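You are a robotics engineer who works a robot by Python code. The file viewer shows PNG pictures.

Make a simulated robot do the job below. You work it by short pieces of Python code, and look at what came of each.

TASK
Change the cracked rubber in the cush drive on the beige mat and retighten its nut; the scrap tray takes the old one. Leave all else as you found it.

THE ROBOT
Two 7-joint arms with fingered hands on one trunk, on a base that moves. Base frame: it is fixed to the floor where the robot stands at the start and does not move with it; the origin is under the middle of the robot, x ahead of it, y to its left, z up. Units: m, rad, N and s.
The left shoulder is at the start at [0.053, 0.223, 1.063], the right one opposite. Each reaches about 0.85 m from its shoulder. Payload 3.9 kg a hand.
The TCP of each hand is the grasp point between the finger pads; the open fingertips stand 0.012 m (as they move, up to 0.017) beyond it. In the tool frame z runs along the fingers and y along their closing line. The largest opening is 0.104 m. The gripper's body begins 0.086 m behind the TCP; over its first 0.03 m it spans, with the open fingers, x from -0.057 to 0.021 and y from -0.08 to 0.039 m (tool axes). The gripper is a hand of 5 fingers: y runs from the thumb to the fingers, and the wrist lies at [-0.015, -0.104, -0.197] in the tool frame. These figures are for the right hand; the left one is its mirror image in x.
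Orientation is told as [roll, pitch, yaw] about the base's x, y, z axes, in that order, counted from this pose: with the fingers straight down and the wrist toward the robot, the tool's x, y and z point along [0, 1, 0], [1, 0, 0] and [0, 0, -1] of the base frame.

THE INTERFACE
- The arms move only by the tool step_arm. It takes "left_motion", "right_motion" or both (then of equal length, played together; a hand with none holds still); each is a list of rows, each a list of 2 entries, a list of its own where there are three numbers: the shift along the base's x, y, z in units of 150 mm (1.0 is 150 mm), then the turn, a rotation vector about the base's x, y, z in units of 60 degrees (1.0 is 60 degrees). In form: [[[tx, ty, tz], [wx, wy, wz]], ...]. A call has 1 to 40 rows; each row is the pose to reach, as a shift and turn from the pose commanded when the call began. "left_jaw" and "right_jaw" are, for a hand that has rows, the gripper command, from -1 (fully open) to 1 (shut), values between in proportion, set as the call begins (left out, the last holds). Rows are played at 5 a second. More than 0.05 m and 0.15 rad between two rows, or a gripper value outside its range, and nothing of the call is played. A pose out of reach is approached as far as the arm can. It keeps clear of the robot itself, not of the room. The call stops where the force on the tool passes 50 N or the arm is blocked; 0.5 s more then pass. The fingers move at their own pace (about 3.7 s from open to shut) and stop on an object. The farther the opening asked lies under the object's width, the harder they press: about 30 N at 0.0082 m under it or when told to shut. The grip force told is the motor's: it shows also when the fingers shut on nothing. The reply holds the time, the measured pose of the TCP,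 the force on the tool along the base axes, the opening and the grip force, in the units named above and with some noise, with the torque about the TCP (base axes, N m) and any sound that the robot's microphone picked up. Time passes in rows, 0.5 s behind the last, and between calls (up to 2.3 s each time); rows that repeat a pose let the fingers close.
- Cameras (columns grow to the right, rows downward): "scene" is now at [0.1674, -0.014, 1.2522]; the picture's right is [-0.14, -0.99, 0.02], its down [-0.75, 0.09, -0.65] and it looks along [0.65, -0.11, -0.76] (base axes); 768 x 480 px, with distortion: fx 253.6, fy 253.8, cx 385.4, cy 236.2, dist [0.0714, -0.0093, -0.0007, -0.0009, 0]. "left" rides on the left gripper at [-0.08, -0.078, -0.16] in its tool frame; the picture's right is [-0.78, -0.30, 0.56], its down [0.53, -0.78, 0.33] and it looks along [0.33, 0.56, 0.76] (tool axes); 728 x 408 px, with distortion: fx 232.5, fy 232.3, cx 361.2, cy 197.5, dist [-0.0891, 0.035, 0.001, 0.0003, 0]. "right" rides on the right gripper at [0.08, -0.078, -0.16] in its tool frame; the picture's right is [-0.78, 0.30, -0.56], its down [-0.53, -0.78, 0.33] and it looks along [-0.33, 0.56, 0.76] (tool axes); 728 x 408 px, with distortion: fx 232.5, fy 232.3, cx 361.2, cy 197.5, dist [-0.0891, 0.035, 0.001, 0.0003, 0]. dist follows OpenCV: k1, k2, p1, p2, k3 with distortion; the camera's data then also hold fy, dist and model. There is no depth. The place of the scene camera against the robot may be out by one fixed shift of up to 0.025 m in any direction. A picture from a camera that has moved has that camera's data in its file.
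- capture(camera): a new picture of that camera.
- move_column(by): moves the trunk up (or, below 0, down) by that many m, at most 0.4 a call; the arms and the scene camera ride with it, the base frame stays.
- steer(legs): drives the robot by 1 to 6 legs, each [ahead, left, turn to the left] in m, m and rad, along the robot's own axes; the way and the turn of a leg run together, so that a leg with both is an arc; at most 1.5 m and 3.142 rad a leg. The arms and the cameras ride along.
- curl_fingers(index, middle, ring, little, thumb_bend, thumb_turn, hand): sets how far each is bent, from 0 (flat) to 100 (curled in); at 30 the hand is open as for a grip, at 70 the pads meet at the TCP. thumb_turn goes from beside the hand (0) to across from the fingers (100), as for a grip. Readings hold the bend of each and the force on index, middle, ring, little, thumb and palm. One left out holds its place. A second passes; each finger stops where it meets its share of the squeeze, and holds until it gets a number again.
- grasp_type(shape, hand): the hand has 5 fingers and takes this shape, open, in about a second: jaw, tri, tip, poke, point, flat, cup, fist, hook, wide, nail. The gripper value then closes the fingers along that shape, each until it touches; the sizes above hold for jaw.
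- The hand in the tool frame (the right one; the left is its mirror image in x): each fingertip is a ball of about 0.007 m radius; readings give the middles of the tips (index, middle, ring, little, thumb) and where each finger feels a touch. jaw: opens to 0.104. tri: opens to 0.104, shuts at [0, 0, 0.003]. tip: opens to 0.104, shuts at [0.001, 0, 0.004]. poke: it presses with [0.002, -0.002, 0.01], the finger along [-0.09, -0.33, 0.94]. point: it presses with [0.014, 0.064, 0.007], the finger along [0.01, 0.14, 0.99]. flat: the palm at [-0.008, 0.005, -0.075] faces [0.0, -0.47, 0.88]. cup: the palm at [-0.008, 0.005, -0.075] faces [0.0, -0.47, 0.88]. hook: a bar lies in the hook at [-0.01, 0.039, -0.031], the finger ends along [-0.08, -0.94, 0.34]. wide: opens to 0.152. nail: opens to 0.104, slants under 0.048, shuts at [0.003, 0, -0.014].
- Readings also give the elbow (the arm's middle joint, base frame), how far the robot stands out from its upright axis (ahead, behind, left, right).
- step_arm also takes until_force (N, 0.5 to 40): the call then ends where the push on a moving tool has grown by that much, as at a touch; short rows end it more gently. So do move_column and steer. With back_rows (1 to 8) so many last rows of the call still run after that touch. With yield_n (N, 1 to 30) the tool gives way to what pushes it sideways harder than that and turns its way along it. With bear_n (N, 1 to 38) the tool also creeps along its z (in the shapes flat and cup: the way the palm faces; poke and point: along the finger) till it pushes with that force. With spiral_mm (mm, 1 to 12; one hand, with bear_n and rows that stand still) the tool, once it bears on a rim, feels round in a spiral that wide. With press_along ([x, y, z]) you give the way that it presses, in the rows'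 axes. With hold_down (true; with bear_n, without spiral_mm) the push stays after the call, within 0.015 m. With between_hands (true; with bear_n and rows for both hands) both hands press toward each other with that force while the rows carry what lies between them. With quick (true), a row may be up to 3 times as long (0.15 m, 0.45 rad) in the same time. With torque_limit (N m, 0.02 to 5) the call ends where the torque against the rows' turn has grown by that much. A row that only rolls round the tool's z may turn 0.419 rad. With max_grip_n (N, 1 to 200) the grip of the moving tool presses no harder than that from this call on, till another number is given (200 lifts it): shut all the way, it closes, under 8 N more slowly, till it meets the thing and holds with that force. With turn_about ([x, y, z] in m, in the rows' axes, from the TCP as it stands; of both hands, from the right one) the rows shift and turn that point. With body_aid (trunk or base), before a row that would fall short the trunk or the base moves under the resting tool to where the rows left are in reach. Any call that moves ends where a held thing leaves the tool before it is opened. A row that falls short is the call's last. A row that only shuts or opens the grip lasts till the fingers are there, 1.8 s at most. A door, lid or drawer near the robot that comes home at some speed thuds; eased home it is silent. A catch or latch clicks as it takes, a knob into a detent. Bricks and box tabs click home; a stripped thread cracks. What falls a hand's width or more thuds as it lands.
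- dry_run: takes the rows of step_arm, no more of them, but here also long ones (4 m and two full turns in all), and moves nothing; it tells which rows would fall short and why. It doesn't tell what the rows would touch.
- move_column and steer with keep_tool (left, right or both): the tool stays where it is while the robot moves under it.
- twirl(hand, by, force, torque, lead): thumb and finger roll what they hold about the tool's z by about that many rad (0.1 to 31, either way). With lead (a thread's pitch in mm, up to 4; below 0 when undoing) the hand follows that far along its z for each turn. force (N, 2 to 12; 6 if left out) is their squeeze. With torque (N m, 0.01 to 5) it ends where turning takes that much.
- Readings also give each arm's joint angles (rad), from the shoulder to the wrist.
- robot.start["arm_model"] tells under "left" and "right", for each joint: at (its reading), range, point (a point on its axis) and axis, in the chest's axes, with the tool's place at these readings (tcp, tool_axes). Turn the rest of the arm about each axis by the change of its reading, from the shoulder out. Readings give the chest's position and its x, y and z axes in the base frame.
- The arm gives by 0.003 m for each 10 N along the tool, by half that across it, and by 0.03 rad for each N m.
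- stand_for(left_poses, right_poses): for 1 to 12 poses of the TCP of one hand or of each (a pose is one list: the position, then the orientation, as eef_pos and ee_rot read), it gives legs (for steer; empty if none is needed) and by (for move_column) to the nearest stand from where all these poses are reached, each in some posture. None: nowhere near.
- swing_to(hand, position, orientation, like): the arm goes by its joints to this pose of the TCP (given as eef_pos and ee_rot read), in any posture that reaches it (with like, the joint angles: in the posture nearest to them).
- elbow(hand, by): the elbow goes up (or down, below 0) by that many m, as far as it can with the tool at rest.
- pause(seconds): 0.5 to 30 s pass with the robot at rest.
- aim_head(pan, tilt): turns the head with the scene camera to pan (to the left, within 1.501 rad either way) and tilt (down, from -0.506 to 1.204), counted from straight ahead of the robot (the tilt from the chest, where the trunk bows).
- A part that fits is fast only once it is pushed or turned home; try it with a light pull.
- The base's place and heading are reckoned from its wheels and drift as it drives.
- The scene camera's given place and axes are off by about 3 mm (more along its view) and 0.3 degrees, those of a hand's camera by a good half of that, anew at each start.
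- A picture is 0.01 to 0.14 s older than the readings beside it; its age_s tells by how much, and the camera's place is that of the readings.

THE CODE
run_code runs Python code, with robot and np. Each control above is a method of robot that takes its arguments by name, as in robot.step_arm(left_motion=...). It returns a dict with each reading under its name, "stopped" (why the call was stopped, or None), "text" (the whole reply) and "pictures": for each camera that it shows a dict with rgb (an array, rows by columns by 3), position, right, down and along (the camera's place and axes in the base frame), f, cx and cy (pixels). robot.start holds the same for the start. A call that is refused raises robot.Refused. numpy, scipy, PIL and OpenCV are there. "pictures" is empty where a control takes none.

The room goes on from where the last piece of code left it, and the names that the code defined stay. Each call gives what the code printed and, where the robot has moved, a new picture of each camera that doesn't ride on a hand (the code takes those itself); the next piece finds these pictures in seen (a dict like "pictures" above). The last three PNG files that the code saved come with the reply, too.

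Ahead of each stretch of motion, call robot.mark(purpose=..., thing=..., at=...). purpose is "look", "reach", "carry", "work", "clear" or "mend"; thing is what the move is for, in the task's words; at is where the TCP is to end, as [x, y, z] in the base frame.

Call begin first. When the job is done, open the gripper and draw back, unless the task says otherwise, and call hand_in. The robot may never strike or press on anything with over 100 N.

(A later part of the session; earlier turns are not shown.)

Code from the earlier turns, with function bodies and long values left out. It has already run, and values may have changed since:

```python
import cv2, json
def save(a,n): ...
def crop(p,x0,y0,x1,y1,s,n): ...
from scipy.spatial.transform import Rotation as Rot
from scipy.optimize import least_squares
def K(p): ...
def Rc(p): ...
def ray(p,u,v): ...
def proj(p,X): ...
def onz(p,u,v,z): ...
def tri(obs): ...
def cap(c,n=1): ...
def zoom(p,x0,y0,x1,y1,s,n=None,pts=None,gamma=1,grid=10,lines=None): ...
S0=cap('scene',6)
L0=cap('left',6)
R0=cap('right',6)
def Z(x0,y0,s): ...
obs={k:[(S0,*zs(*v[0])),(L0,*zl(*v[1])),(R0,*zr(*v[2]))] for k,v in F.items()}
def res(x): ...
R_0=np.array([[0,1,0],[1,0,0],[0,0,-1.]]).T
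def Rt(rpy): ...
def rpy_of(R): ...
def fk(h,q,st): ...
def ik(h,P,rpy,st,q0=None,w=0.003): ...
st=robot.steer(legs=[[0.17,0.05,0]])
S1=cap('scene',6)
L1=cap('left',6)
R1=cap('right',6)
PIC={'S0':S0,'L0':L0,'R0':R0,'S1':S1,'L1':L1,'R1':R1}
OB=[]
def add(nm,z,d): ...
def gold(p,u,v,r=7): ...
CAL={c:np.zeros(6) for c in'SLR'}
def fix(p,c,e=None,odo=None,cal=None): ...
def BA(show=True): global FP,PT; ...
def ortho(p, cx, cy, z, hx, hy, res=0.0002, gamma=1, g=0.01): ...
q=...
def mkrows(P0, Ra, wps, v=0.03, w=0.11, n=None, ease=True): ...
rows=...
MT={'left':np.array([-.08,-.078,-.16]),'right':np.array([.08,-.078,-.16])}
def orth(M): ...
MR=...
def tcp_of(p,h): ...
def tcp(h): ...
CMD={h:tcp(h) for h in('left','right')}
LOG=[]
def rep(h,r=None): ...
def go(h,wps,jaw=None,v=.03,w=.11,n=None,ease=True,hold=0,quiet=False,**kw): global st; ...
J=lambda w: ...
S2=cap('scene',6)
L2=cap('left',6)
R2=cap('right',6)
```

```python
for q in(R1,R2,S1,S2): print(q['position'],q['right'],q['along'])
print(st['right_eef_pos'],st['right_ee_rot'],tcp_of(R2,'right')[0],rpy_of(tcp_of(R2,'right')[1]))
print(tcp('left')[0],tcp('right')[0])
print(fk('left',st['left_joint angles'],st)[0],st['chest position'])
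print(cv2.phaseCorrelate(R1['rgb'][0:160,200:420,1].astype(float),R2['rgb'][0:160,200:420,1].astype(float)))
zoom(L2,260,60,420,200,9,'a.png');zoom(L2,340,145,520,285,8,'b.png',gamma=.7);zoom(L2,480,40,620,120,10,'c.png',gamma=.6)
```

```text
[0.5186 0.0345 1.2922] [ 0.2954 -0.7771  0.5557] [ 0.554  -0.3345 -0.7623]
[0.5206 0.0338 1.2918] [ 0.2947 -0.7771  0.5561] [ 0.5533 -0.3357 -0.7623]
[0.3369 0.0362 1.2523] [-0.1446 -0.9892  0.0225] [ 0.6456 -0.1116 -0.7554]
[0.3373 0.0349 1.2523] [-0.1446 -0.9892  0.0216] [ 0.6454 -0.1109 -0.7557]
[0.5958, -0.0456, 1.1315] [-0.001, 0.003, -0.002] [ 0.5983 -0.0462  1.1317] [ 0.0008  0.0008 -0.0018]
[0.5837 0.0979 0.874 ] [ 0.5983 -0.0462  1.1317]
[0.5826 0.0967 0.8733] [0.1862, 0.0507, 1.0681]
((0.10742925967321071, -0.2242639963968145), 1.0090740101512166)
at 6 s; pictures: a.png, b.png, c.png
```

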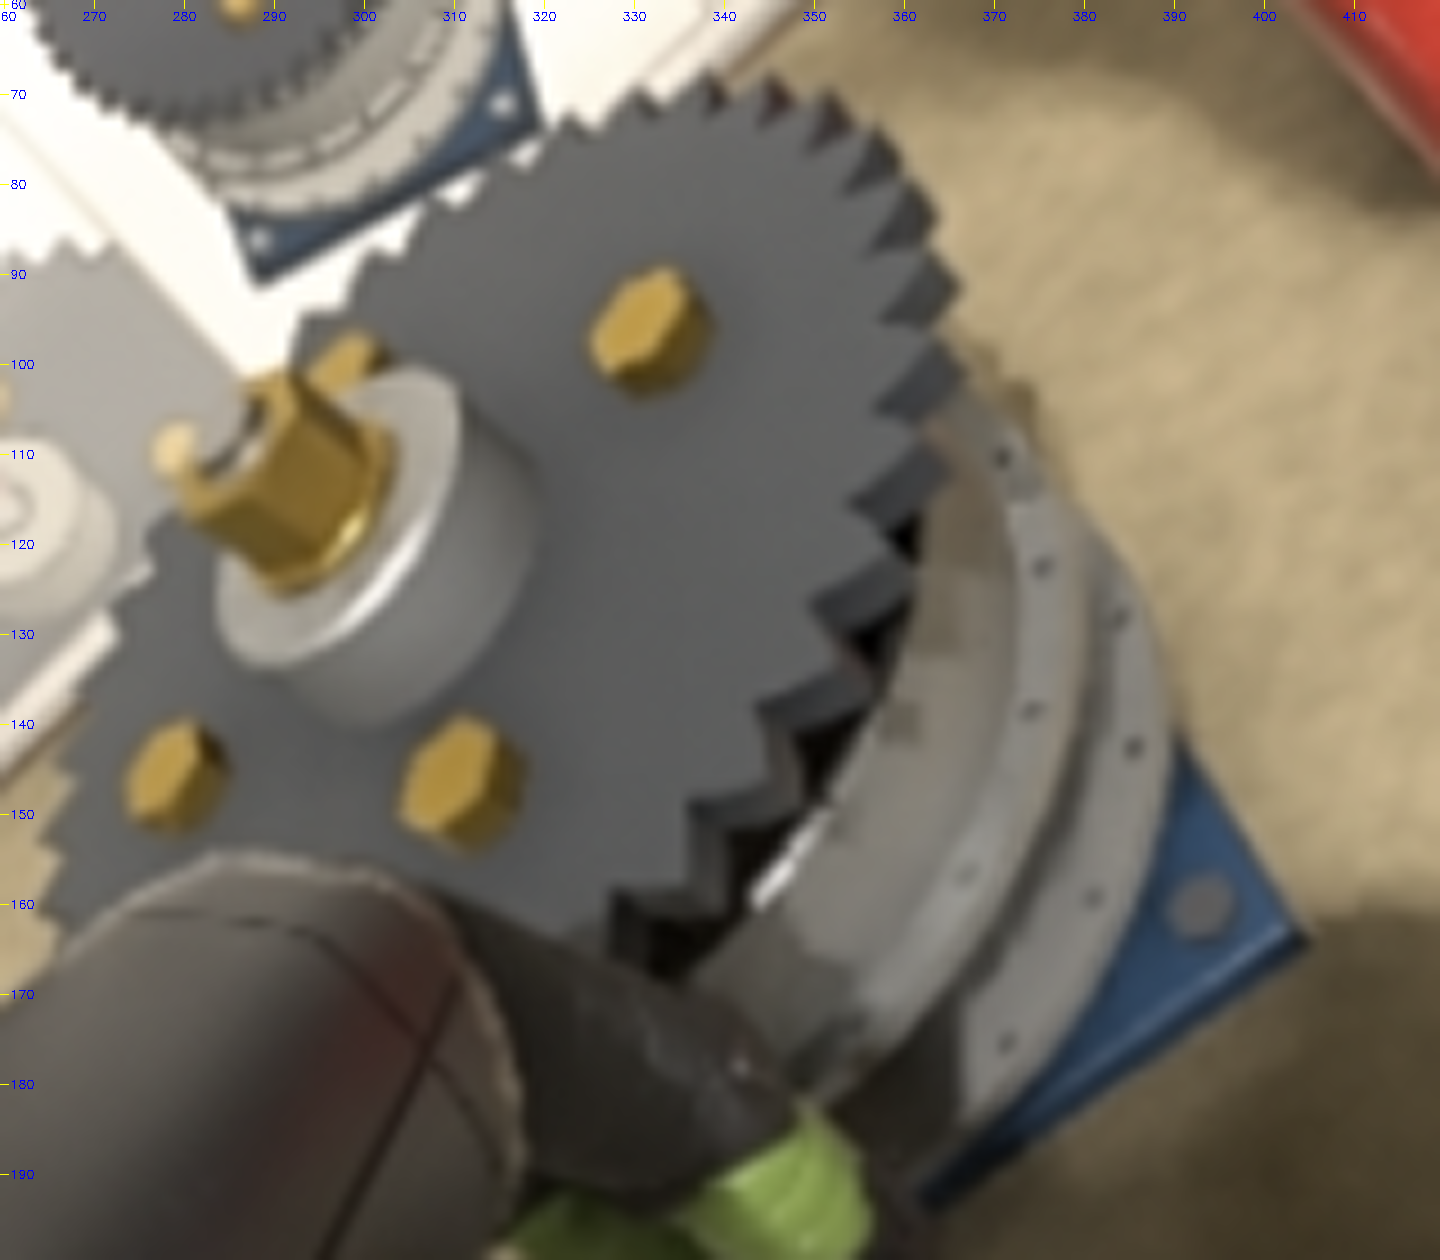

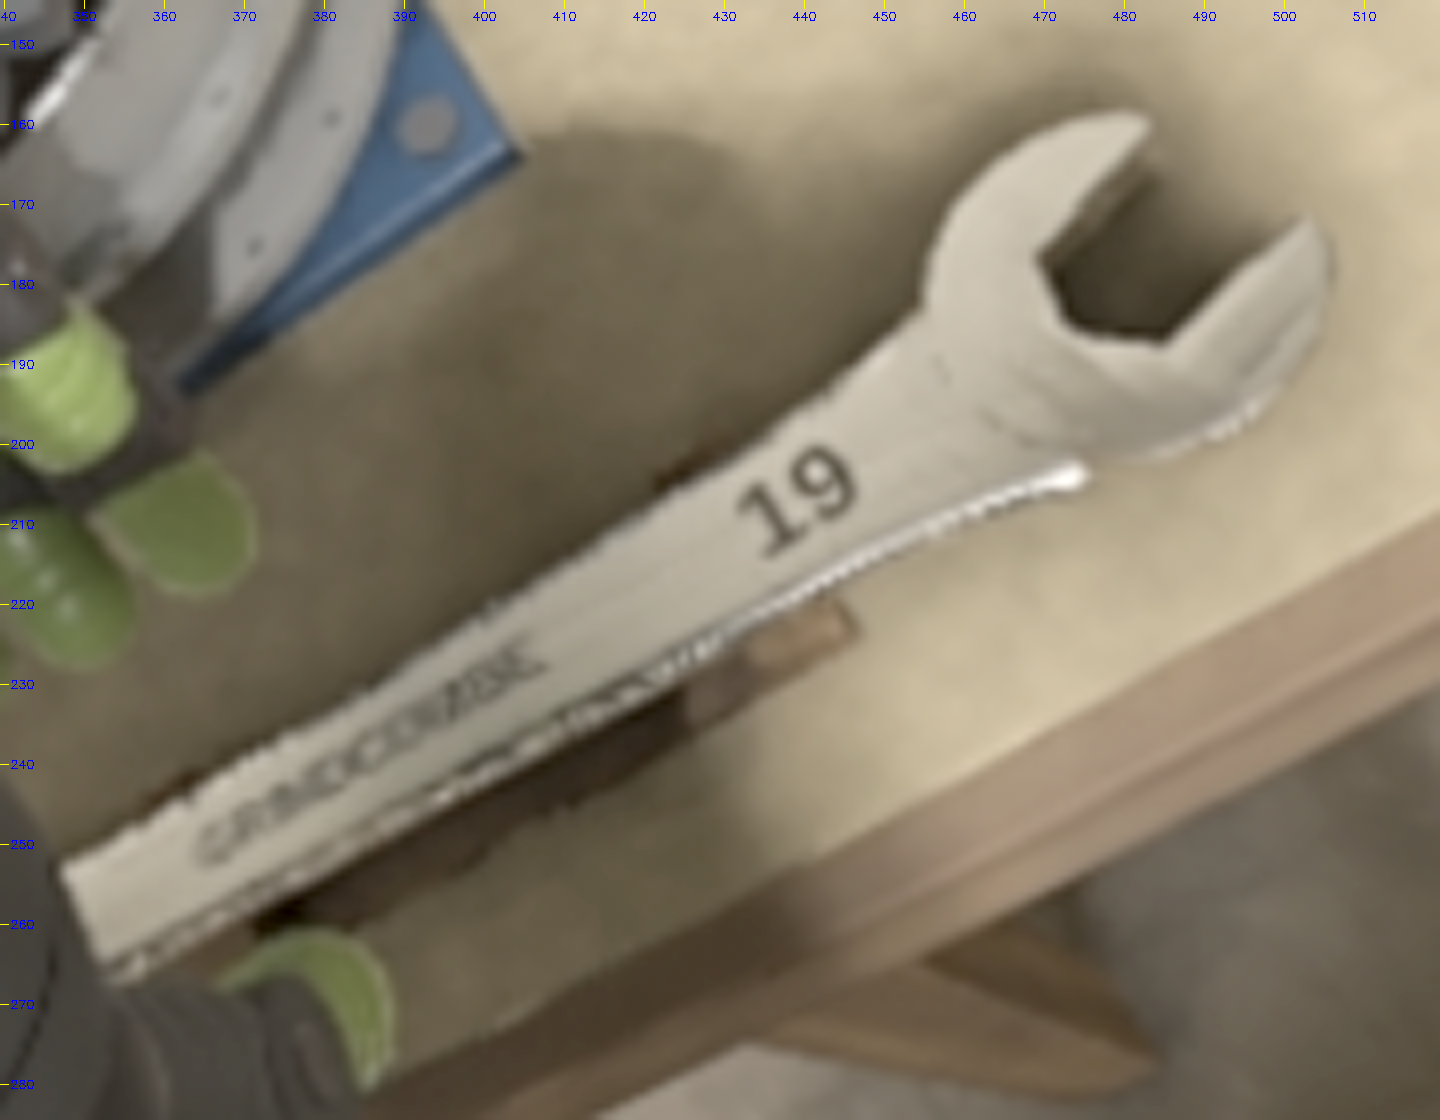

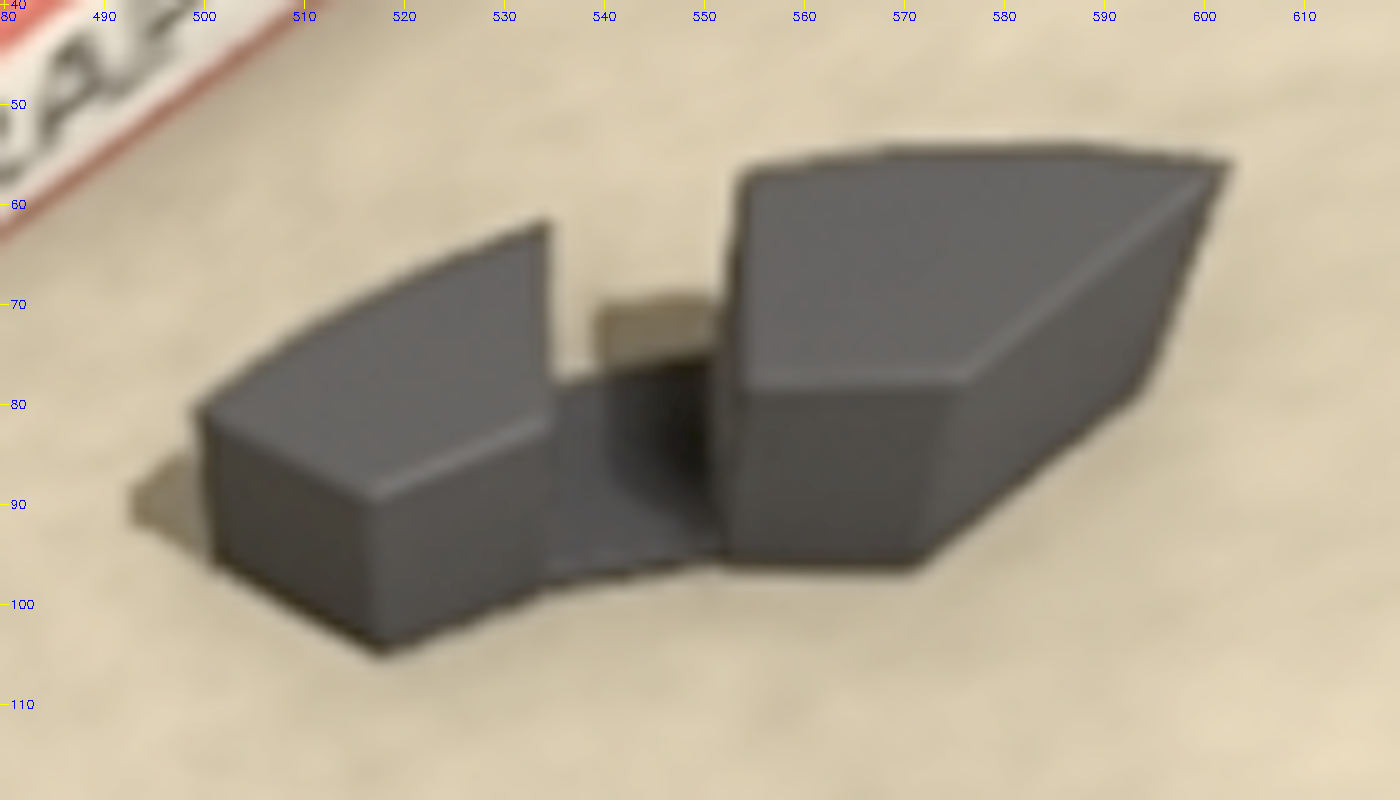

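```python
import inspect
PIC['L2']=L2
add('L2',Z(260,60,9),{'bL':(167,774),'bF':(447,775),'bR':(640,323),'sR':(1199,907),'plateR':(1313,941)})
add('L2',Z(340,145,8),{'19':(797,500),'jA':(1037,257),'jB':(1167,347),'jV':(1066,335),'jBt':(1307,217)})
add('L2',Z(480,40,10),{'Ao1':(196,406),'Ao2':(549,218),'Ai1':(375,495),'Ai2':(548,420),'Bo2':(742,170),'Bo1':(1232,160),'Bi2':(745,385),'Bi1':(965,378),'Ai1b':(383,660),'Bi1b':(918,575),'Bo1b':(1145,392)})
add('S1',Z(255,170,8),{'Ao1':(1245,546),'Ao2':(1367,556),'Ai1':(1272,613),'Ai2':(1335,617),'Bo2':(1418,584),'Bo1':(1499,661),'Bi2':(1380,645),'Bi1':(1420,682),'Ai1b':(1262,665),'Bi1b':(1405,734),'Bo1b':(1484,716),'jB':(1000,858),'jA':(971,797),'jV':(964,832),'jBt':(1078,832)})
add('R1',Z(115,110,6),{'jB':(779,951),'jA':(792,885),'jV':(765,918),'Bo1':(1204,1018),'Bo2':(1200,924),'Ao1':(1123,818)})
def BA(show=True):
    global PT,FP
    names=sorted({o[0] for o in OB});keys=sorted({o[1] for o in OB})
    keys=[k for k in keys if sum(o[1]==k for o in OB)>1]
    X0=np.array([tri([(PIC[n],u,v) for n,kk,u,v in OB if kk==k])[0] for k in keys])
    by={n:([keys.index(o[1]) for o in OB if o[0]==n and o[1] in keys],np.array([o[2:] for o in OB if o[0]==n and o[1] in keys])) for n in names}
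    def un(x):
        cal=dict(zip('SLR',x[:18].reshape(3,6)));odo=x[18:21];e=x[21:21+6*len(names)].reshape(-1,6);X=x[21+6*len(names):].reshape(-1,3)
        return cal,odo,e,X,{n:fix(PIC[n],n[0],e[i],odo if n[1:]=='0' else None,cal[n[0]]) for i,n in enumerate(names)}
    def f(x):
        cal,odo,e,X,P=un(x)
        r=[((proj(P[n],X[by[n][0]])-by[n][1])/.25).ravel() for n in names]
        r+=[cal['S']/([.015]*3+[.004]*3),cal['L']/([.0012]*3+[.0025]*3),cal['R']/([.0012]*3+[.0025]*3),odo/[.004,.004,.005],(e/([.0008]*3+[.001]*3)).ravel()]
        zb=np.array([X[keys.index(k),2] for k in('bL','bF','bR','bB')]);r.append((zb-zb.mean())/.0002)
        return np.concatenate(r)
    s=least_squares(f,np.r_[np.zeros(21+6*len(names)),X0.ravel()],x_scale=.001,loss='soft_l1',f_scale=2,max_nfev=25)
    cal,odo,e,X,FP=un(s.x);CAL.update(cal);PT=dict(zip(keys,X))
    if show:
        print(cal,odo,s.cost)
        for k in keys:print(k,PT[k])
        print({n:round(float(np.abs(proj(FP[n],X[by[n][0]])-by[n][1]).max()),2) for n in names});print(dict(zip(names,e)))
BA()
save(ortho(FP['L2'],.597,.06,PT['19'][2],.03,.095,.00013,gamma=.7),'a.png')
zoom(R2,170,150,250,240,12,'b.png',gamma=.7)
```

```text
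{'S': array([ 0.0068,  0.0146,  0.007 , -0.0017,  0.0019,  0.    ]), 'L': array([-0.0023,  0.0004, -0.0024,  0.0005, -0.0006,  0.0006]), 'R': array([ 0.    ,  0.0002,  0.001 , -0.0012,  0.0012, -0.0005])} [-0.0003  0.0012 -0.0032] 59.66818455955227
19 [0.5941 0.0368 0.8207]
Ai1 [ 0.643  -0.0852  0.8302]
Ai1b [ 0.643  -0.0849  0.8064]
Ai2 [ 0.6433 -0.1027  0.823 ]
Ao1 [ 0.6687 -0.0853  0.8256]
Ao2 [ 0.6569 -0.1138  0.8299]
Bi1 [ 0.6176 -0.1178  0.8287]
Bi1b [ 0.6171 -0.1174  0.8051]
Bi2 [ 0.6315 -0.1114  0.8261]
Bo1 [ 0.62   -0.1395  0.8289]
Bo1b [ 0.6201 -0.1396  0.804 ]
Bo2 [ 0.6485 -0.1253  0.8286]
bB [0.7781 0.0976 0.9026]
bF [0.6917 0.1015 0.9027]
bL [0.7368 0.1426 0.9026]
bR [0.7329 0.0563 0.9026]
jA [ 0.6024 -0.0022  0.8207]
jB [ 0.5839 -0.0068  0.8215]
jBt [ 0.5845 -0.0251  0.8284]
jV [0.5901 0.0011 0.8253]
plateL [0.6773 0.1619 0.805 ]
plateR [0.6719 0.042  0.8043]
ring [0.6037 0.1927 0.8243]
sL [0.6862 0.1533 0.8139]
sR [0.6812 0.0509 0.8137]
stud [0.7349 0.0993 0.929 ]
{'L0': 0.27, 'L1': 0.26, 'L2': 0.31, 'R0': 0.33, 'R1': 0.72, 'S0': 0.34, 'S1': 0.62}
{'L0': array([ 0.0003, -0.0004, -0.0005,  0.0002,  0.0004, -0.0001]), 'L1': array([ 0.0001,  0.0009, -0.0005,  0.    ,  0.0002,  0.0007]), 'L2': array([ 0.0036, -0.0002,  0.0001, -0.0002, -0.0008, -0.0004]), 'R0': array([-0.0006, -0.0001,  0.0001,  0.0001, -0.0005, -0.0001]), 'R1': array([ 0.0006,  0.0001,  0.0004, -0.0003,  0.0007,  0.    ]), 'S0': array([-0.0002, -0.0002,  0.0001,  0.0001, -0.0001,  0.0004]), 'S1': array([ 0.0002,  0.0002, -0.    , -0.0002,  0.0003, -0.0004])}
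at 6 s; pictures: a.png, b.png
```

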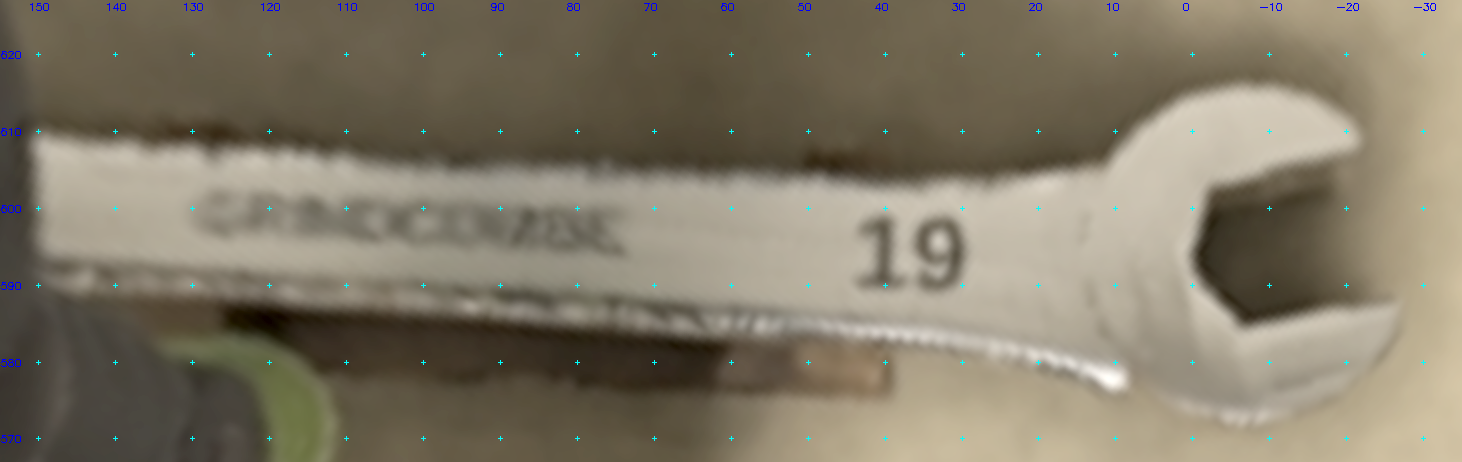

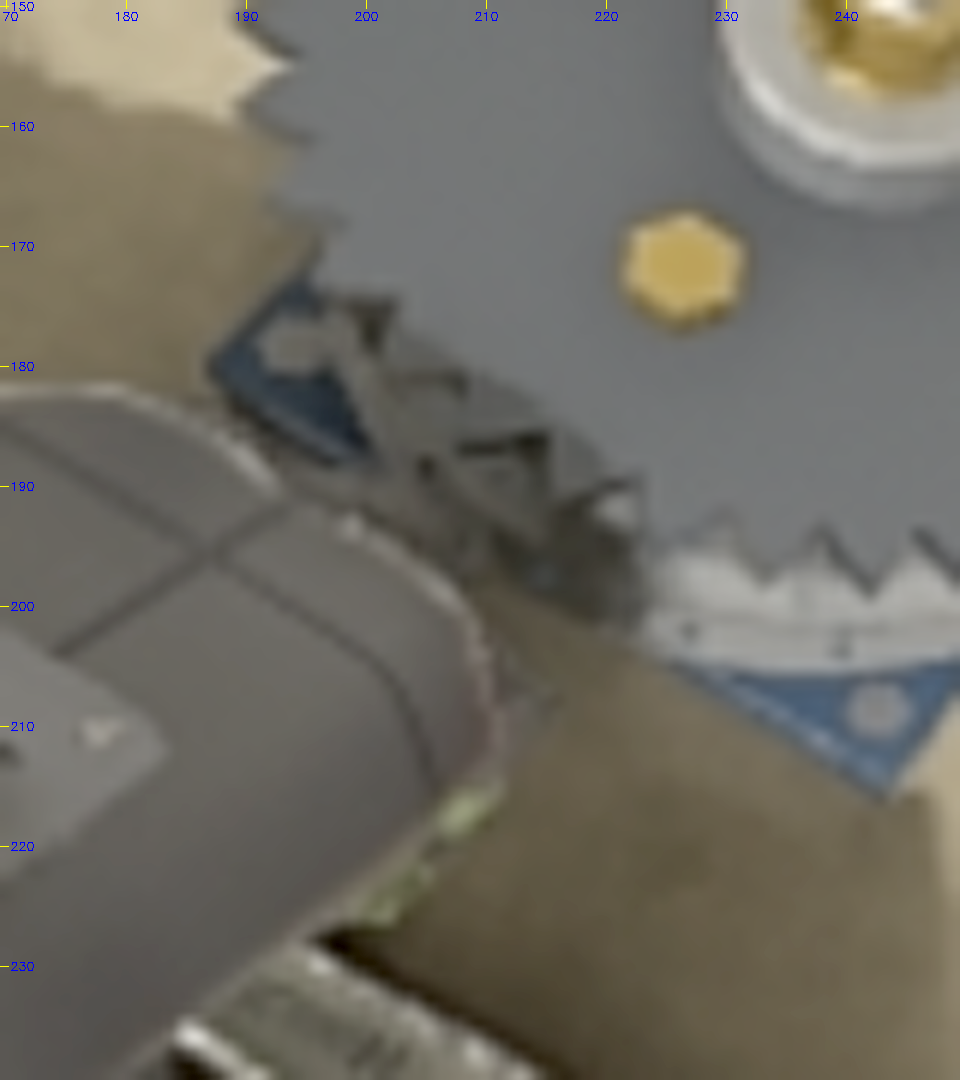

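```python
SP=np.array([.5975,.092,.8198]);SY=-.061
go('left',[([.590,.094,.845],[0,0,SY]),([.5975,.092,.831],[0,0,SY]),(SP,[0,0,SY])],v=.012,until_force=6)
if not st['stopped']:
    go('left',[(SP,[0,0,SY])],jaw=1,hold=5)
print(st['text'])
L3=cap('left',6);zoom(L3,300,110,560,310,5,'a.png',gamma=.8)
```

```text
t 8.6 STOP None
  left tcp [0.5955 0.0924 0.8214] [-0.0031  0.0055 -0.0625] read [0.5953, 0.0909, 0.8212] [-0.003, 0.005, -0.061] cmd [0.5975 0.092  0.8198] [ 0.     0.    -0.061]
  F [-0.6, -0.4, 0.1] M [-0.01, 0.0, 0.0] w 0.0412 g 0.0 ff [0.1, 0.0, 0.1, 0.0, 0.0, 0.0]
   left joints allow a turn about the tool's z of [4.363, -1.396]
t 11.1 STOP None
  left tcp [0.596  0.0929 0.822 ] [-0.0011  0.0041 -0.0613] read [0.5952, 0.0917, 0.8215] [0.0, 0.003, -0.059] cmd [0.5975 0.092  0.8198] [ 0.     0.    -0.061]
  F [0.8, 1.5, 2.6] M [0.04, -0.03, 0.07] w 0.0085 g 30.1 ff [19.0, 6.6, 3.7, 0.0, 28.5, 0.0]
   left_mean force [0.3, 0.15, 0.78]
   left_touch [[-0.0071, 0.008, 0.0043], [0.0099, 0.0066, 0.0036], [0.0272, 0.0021, 0.0036], None, [-0.002, -0.0113, 0.0026]]
   right_mean force [-0.07, -0.16, -0.03]
   left joints allow a turn about the tool's z of [4.363, -1.396]
time_s: 11.1
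left_eef_pos: [0.5952, 0.0917, 0.8215]
left_ee_rot: [0.0, 0.003, -0.059]
left_force: [0.8, 1.5, 2.6]
left_mean force: [0.3, 0.15, 0.78]
left_moment: [0.04, -0.03, 0.07]
left_width: 0.0085
left_gripper_force: 30.1
left_shape: jaw
left_bend: [65.0, 68.0, 70.0, 71.0, 62.0, 100.0]
left_finger forces: [19.0, 6.6, 3.7, 0.0, 28.5, 0.0]
left_fingertips: [[-0.006, 0.0121, 0.0053], [0.011, 0.0102, 0.004], [0.0278, 0.0058, 0.0006], [0.043, 0.0075, -0.0119], [-0.0023, -0.0167, 0.003]]
left_touch: [[-0.0071, 0.008, 0.0043], [0.0099, 0.0066, 0.0036], [0.0272, 0.0021, 0.0036], -, [-0.002, -0.0113, 0.0026]]
left_joint angles: [1.496, 0.51, -1.503, 2.225, 0.742, -1.682, 1.578]
left_elbow: [0.5105, 0.4172, 0.9961]
right_eef_pos: [0.5958, -0.0456, 1.1314]
right_ee_rot: [-0.001, 0.003, -0.002]
right_force: [0.2, 0.6, 0.0]
right_mean force: [-0.07, -0.16, -0.03]
right_moment: [0.0, 0.0, 0.02]
right_width: 0.1039
right_gripper_force: 0.0
right_shape: jaw
right_bend: [30.0, 30.0, 30.0, 30.0, 30.0, 97.0]
right_finger forces: [0.1, 0.0, 0.0, 0.2, 0.1, 0.1]
right_fingertips: [[0.0063, 0.0581, 0.0028], [-0.0114, 0.0591, 0.0032], [-0.0278, 0.0588, 0.0002], [-0.0436, 0.057, -0.0184], [0.0002, -0.0594, 0.0021]]
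right_joint angles: [2.34, 0.604, -1.367, 1.92, 1.616, -1.756, 1.318]
right_elbow: [0.4482, -0.3419, 1.2307]
left joints allow a turn about the tool's z of: [4.363, -1.396]
trunk travel left (down, up): [-0.186, 0.205]
robot x, y, heading: [0.1682, 0.049, -0.004]
stands out: [0.503, 0.42, 0.427, 0.461]
chest position: [0.1862, 0.0507, 1.0677]
chest axes: [[0.9884, -0.0022, -0.1519], [0.0022, 1.0, 0.0002], [0.1519, -0.0005, 0.9884]]
head pan, tilt: [-0.145, 0.707]
at 11 s; pictures: scene, a.png
```

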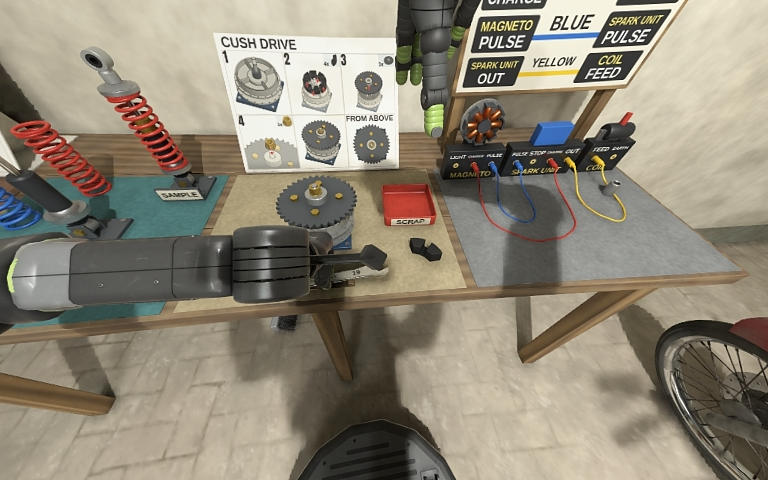

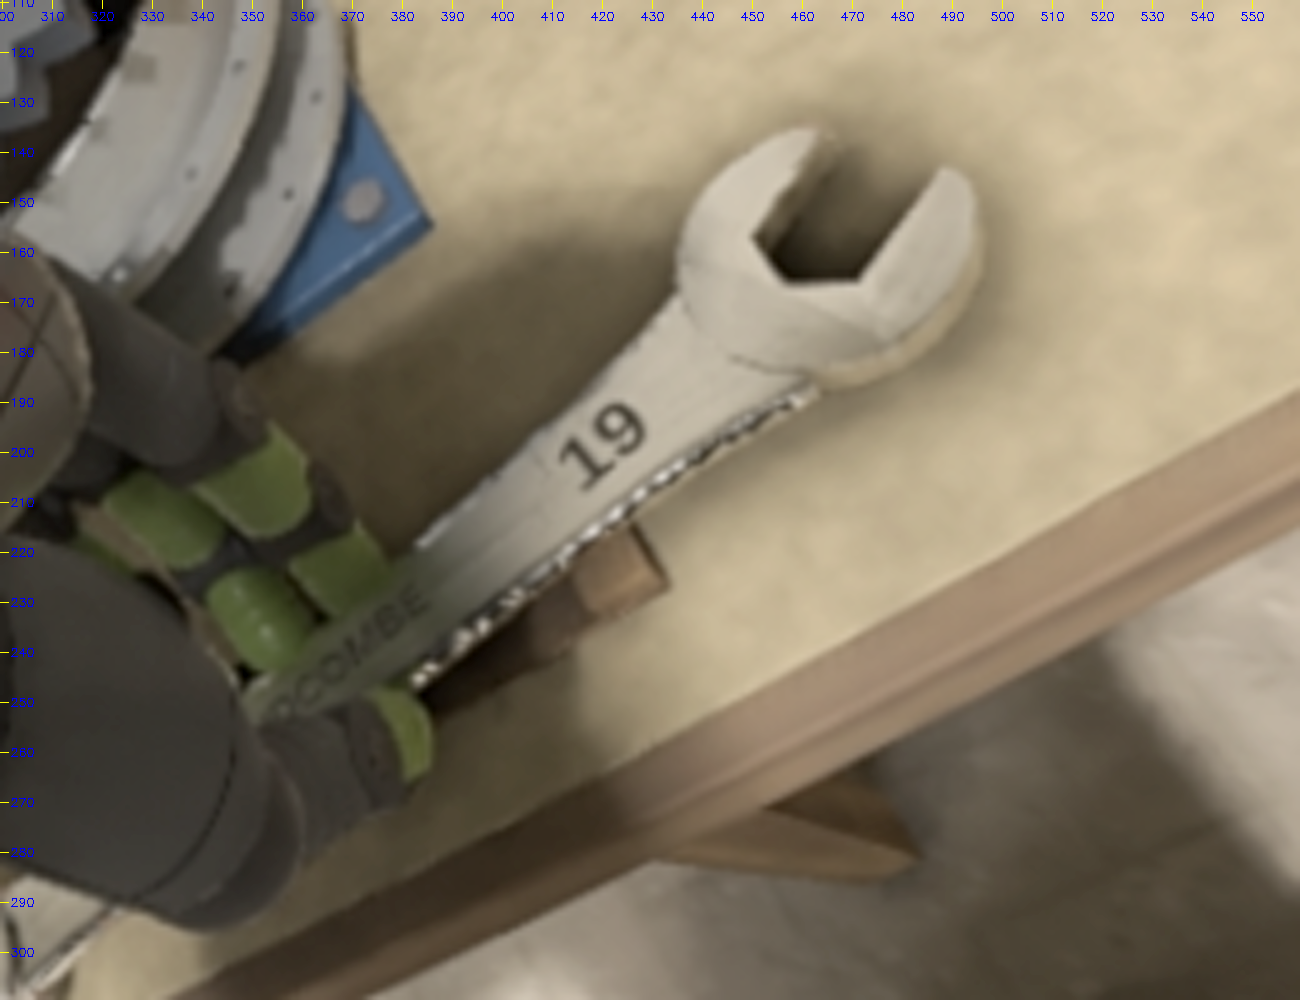

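```python
CMD['left']=(np.array([.5955,.092,.8215]),Rt([-.0015,.0042,-.061]));SPG=CMD['left']
def camat(p,h,P,R,cal=True):
    q=dict(p);Q=R@MR[h].T;q.update(position=P+R@MT[h],right=Q[:,0],down=Q[:,1],along=Q[:,2]);return fix(q,h[0].upper()) if cal else q
L3f=camat(L3,'left',*SPG);z=Z(300,110,5)
print(proj(L3f,[PT['sR'],PT['plateR']]),z(364,200),z(435,226))
for k,xy in {'jA':(751,236),'jV':(785,283),'jB':(860,281),'jBt':(945,166),'jAt':(818,130),'19':(603,445)}.items(): print(k,onz(L3f,*z(*xy),.8215))
save(ortho(L3f,.603,.04,.8215,.035,.075,.0001,gamma=.8),'a.png')
```

```text
[[373.1615 148.3064]
 [388.0601 152.8333]] (372.4, 149.6) (386.6, 154.8)
jA [0.6138 0.0013 0.8215]
jV [0.6036 0.002  0.8215]
jB [ 0.5966 -0.0061  0.8215]
jBt [ 0.6039 -0.0255  0.8215]
jAt [ 0.6222 -0.0166  0.8215]
19 [0.5989 0.0381 0.8215]
at 11 s; pictures: a.png
```

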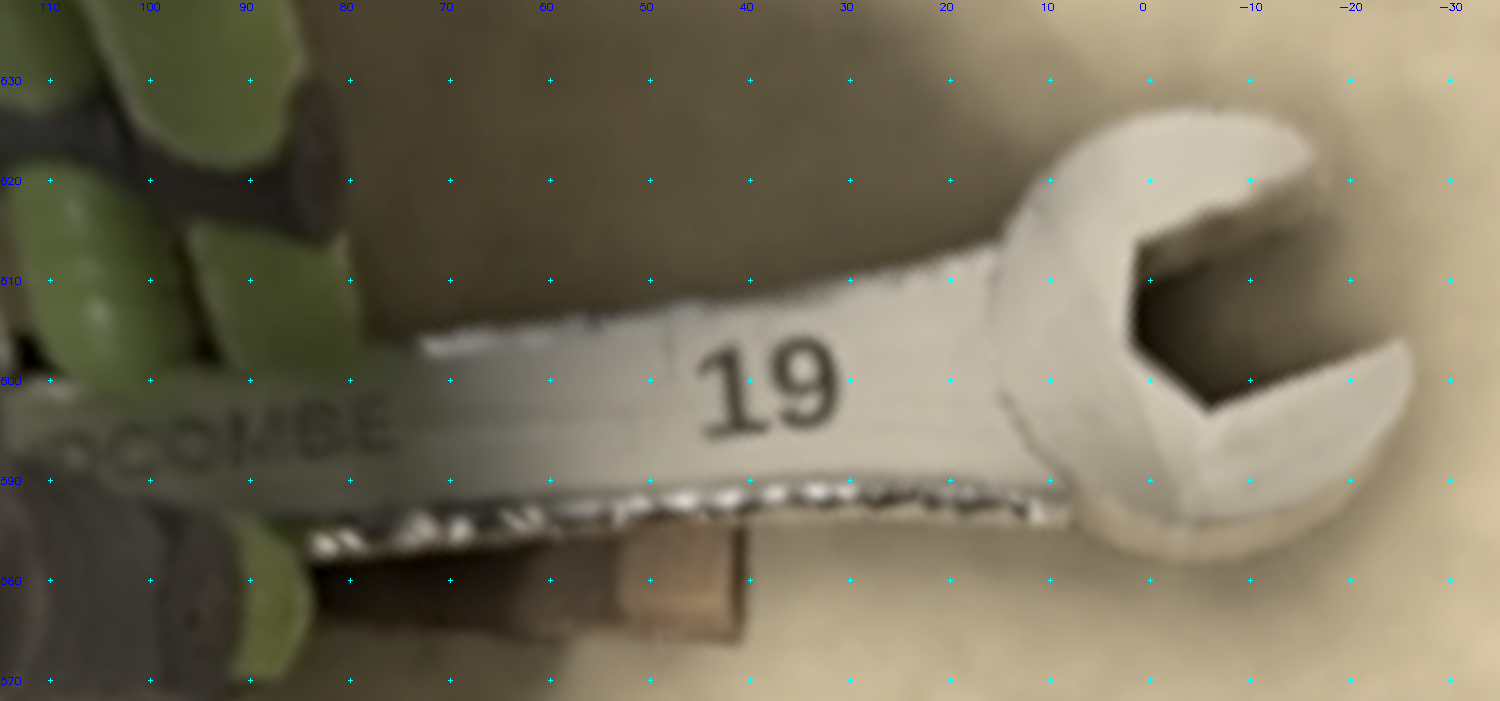

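```python
NUT=np.array([.7349,.0995])
def circ(c,r,z,n=60,a0=0): a=a0+np.linspace(0,2*np.pi,n+1);return np.c_[c[0]+r*np.cos(a),c[1]+r*np.sin(a),np.full(n+1,z)]
def hexa(c,z,a0): return circ(c,.01097,z,6,np.radians(a0))
robot.mark(purpose='carry',thing='spanner to the nut',at=[.716,.198,.9255])
go('left',[([.587,.093,.85],[0,0,SY]),([.588,.12,.92],[0,0,-.05])],v=.02)
L4=cap('left',3)
sh=cv2.matchTemplate(L4['rgb'][170:230,390:450],L3['rgb'][188:210,410:432],cv2.TM_CCOEFF_NORMED);m=cv2.minMaxLoc(sh);print(m)
if abs(m[3][0]-20)<5 and abs(m[3][1]-18)<5 and not st['stopped']:
    go('left',[([.64,.2,.942],[0,0,-.02]),([.7007,.2296,.927],[0,0,.009])],v=.025,hold=3)
L4=cap('left',6);R4=cap('right',6);S4=cap('scene',6)
zoom(L4,340,80,580,270,6,'a.png')
zoom(FP['L2'],265,85,345,160,14,'b.png',lines=[hexa(NUT,.927,-4),hexa(NUT,.916,-4),circ(NUT,.02,.914),circ(NUT,.02,.898)])
zoom(R4,100,50,300,200,7,'c.png')
```

```text
t 12.4 STOP stopped in row 4 (left hand): the held thing left the tool; the commanded pose is now the measured one
  left tcp [0.5888 0.1027 0.8772] [ 0.0007 -0.0014 -0.0644] read [0.587, 0.1034, 0.8767] [0.001, 0.001, -0.059] cmd [0.5888 0.1027 0.8772] [ 0.0007 -0.0014 -0.0644]
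  F [0.3, 1.1, -0.5] M [0.02, 0.0, 0.02] w 0.0 g 3.5 ff [0.0, 0.0, 0.0, 0.0, 0.1, 0.0]
   left joints allow a turn about the tool's z of [4.363, -2.094]
   stopped in row 4 (left hand) the held thing left the tool; the commanded pose is now the measured one
(-0.3560757040977478, 0.42227503657341003, (38, 38), (0, 21))
at 12 s; pictures: scene, a.png, b.png, c.png
```

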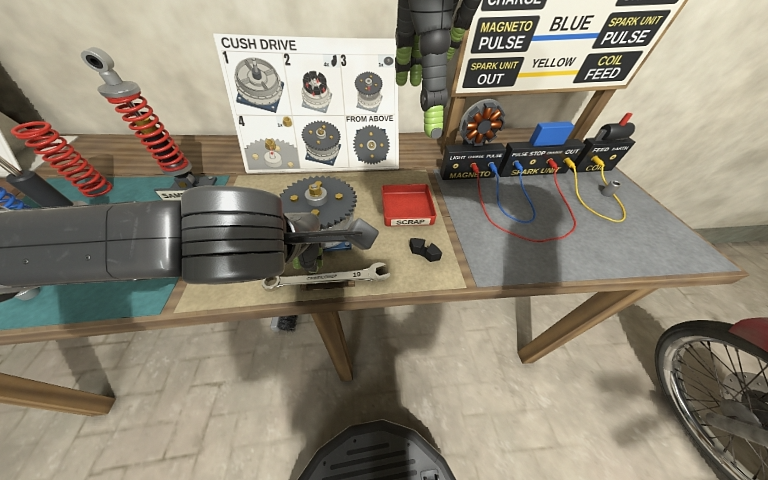

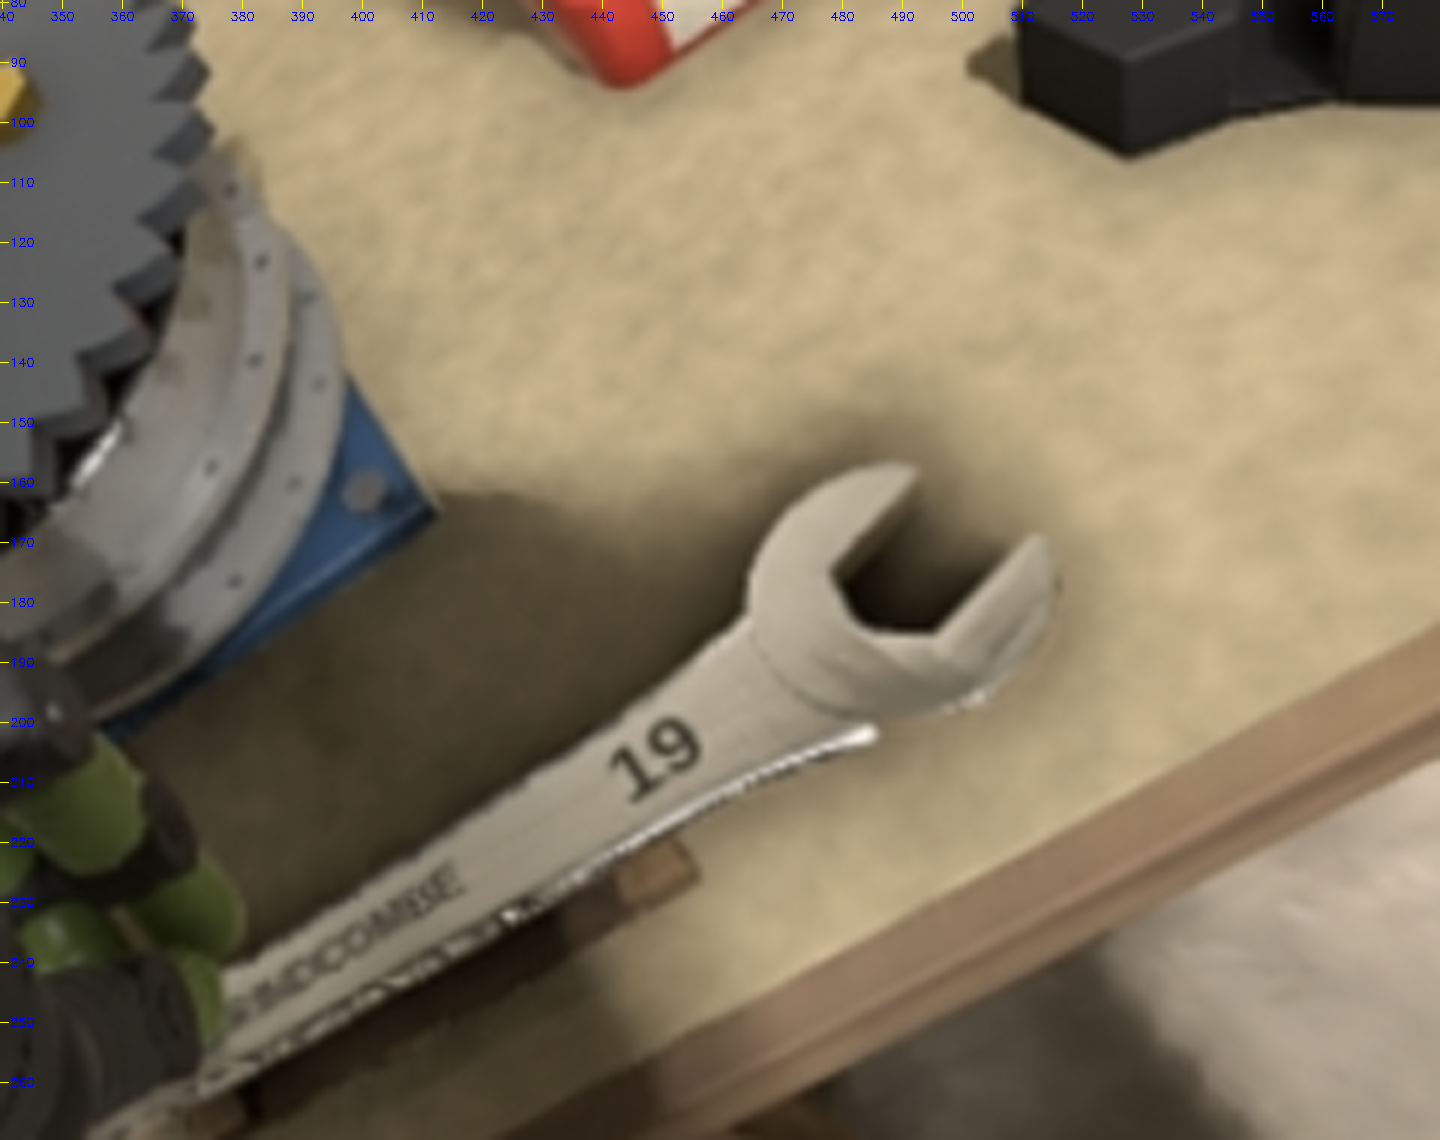

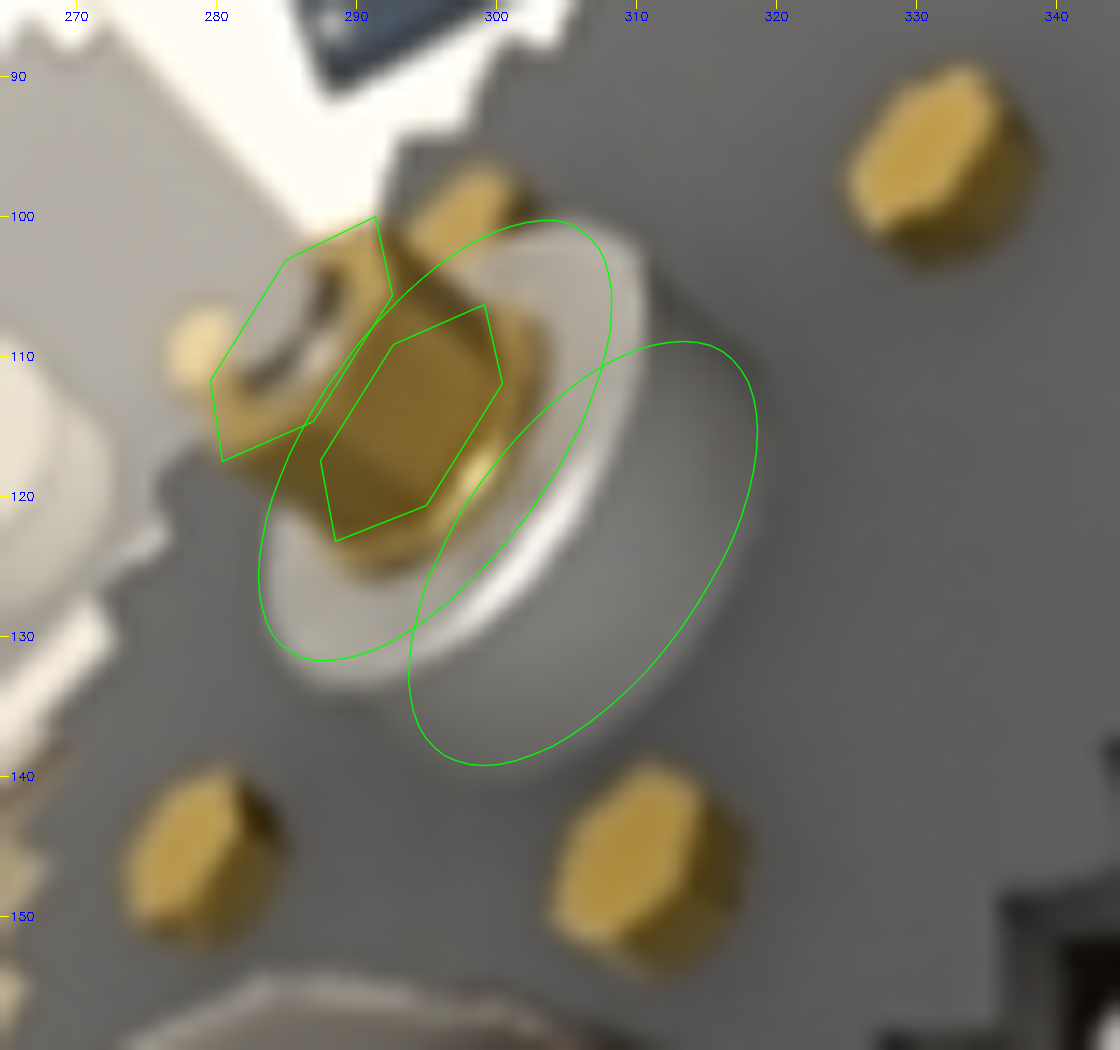

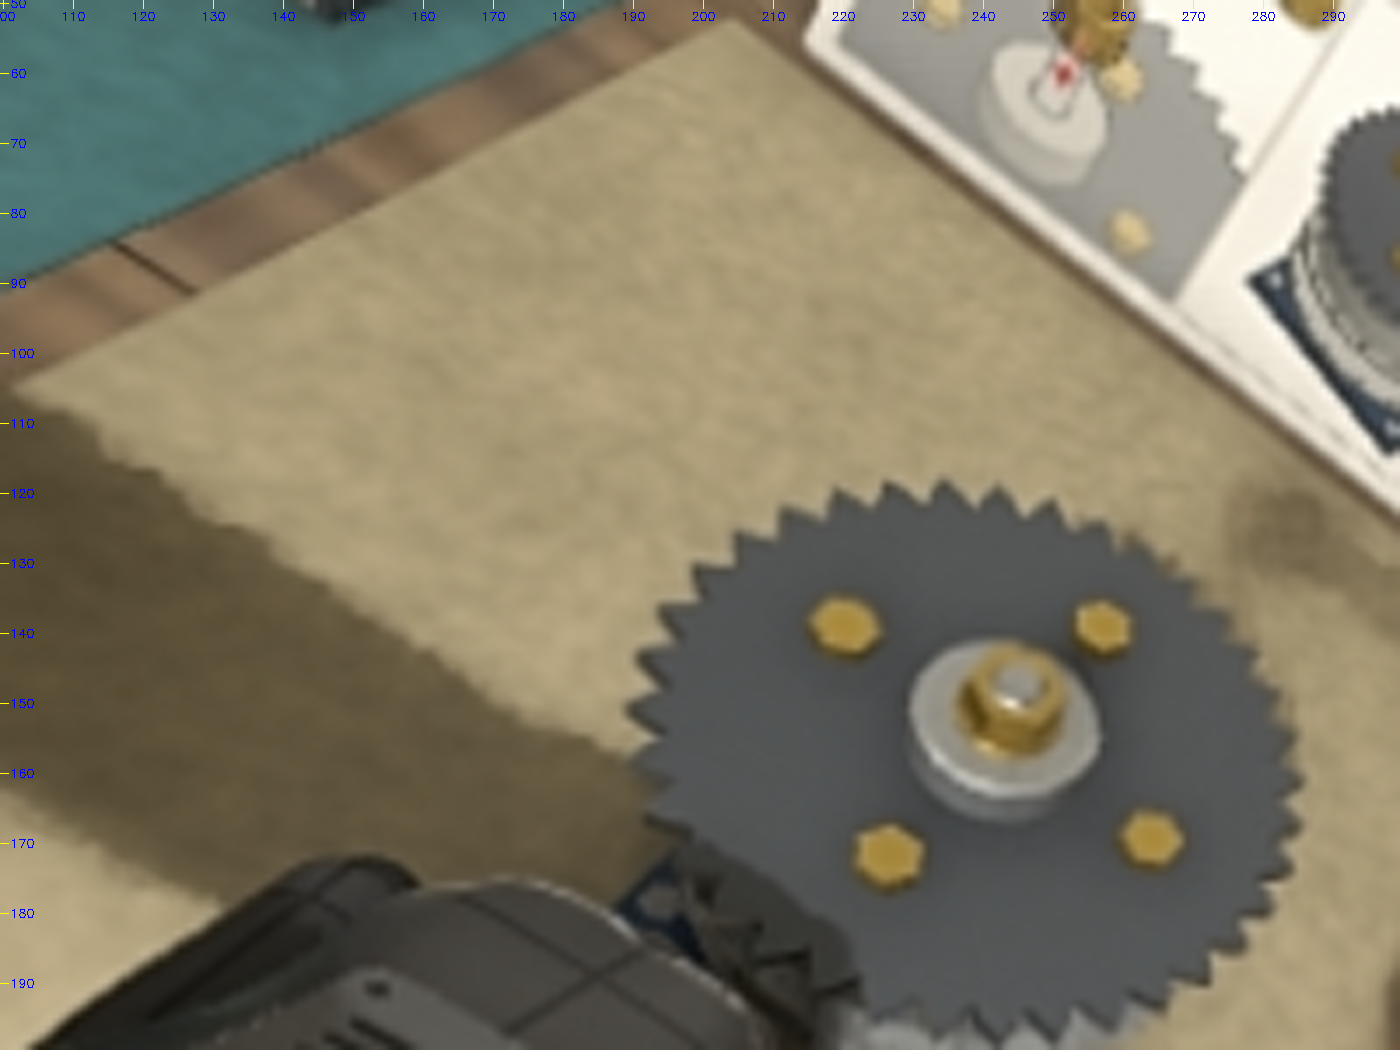

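```python
print(st['text'][:900])
L4=cap('left',24)
zoom(L4,355,205,465,280,13,'a.png',gamma=.45)
zoom(L3,330,190,445,275,12,'b.png',gamma=.5)
S4=cap('scene',24)
zoom(S4,285,250,365,300,18,'c.png',gamma=.5)
```

```text
time_s: 12.4
left_eef_pos: [0.587, 0.1034, 0.8767]
left_ee_rot: [0.001, 0.001, -0.059]
left_force: [0.3, 1.1, -0.5]
left_moment: [0.02, 0.0, 0.02]
left_width: 0.0
left_gripper_force: 3.5
left_shape: jaw
left_bend: [70.0, 71.0, 71.0, 71.0, 70.0, 100.0]
left_finger forces: [0.0, 0.0, 0.0, 0.0, 0.1, 0.0]
left_fingertips: [[-0.0065, 0.0051, 0.0042], [0.0118, 0.0039, 0.0039], [0.0274, 0.0035, -0.0002], [0.042, 0.005, -0.0123], [0.0007, -0.0045, 0.0023]]
left_joint angles: [1.592, 0.536, -1.403, 2.285, 0.895, -1.756, 1.567]
left_elbow: [0.5115, 0.4238, 1.0273]
right_eef_pos: [0.5959, -0.0456, 1.1313]
right_ee_rot: [-0.001, 0.003, -0.002]
right_force: [-0.5, -0.4, 0.9]
right_moment: [0.03, 0.03, 0.0]
right_width: 0.1039
right_gripper_force: 0.2
right_shape: jaw
right_bend: [30.0, 30.0, 30.0, 30.0, 30.0, 97.0]
right_finger forces: [0.1, 0.0, 0.0, 0.0, 0.0, 0.0]
right_fingertips: [[0.0063, 0.0581
at 12 s; pictures: a.png, b.png, c.png
```

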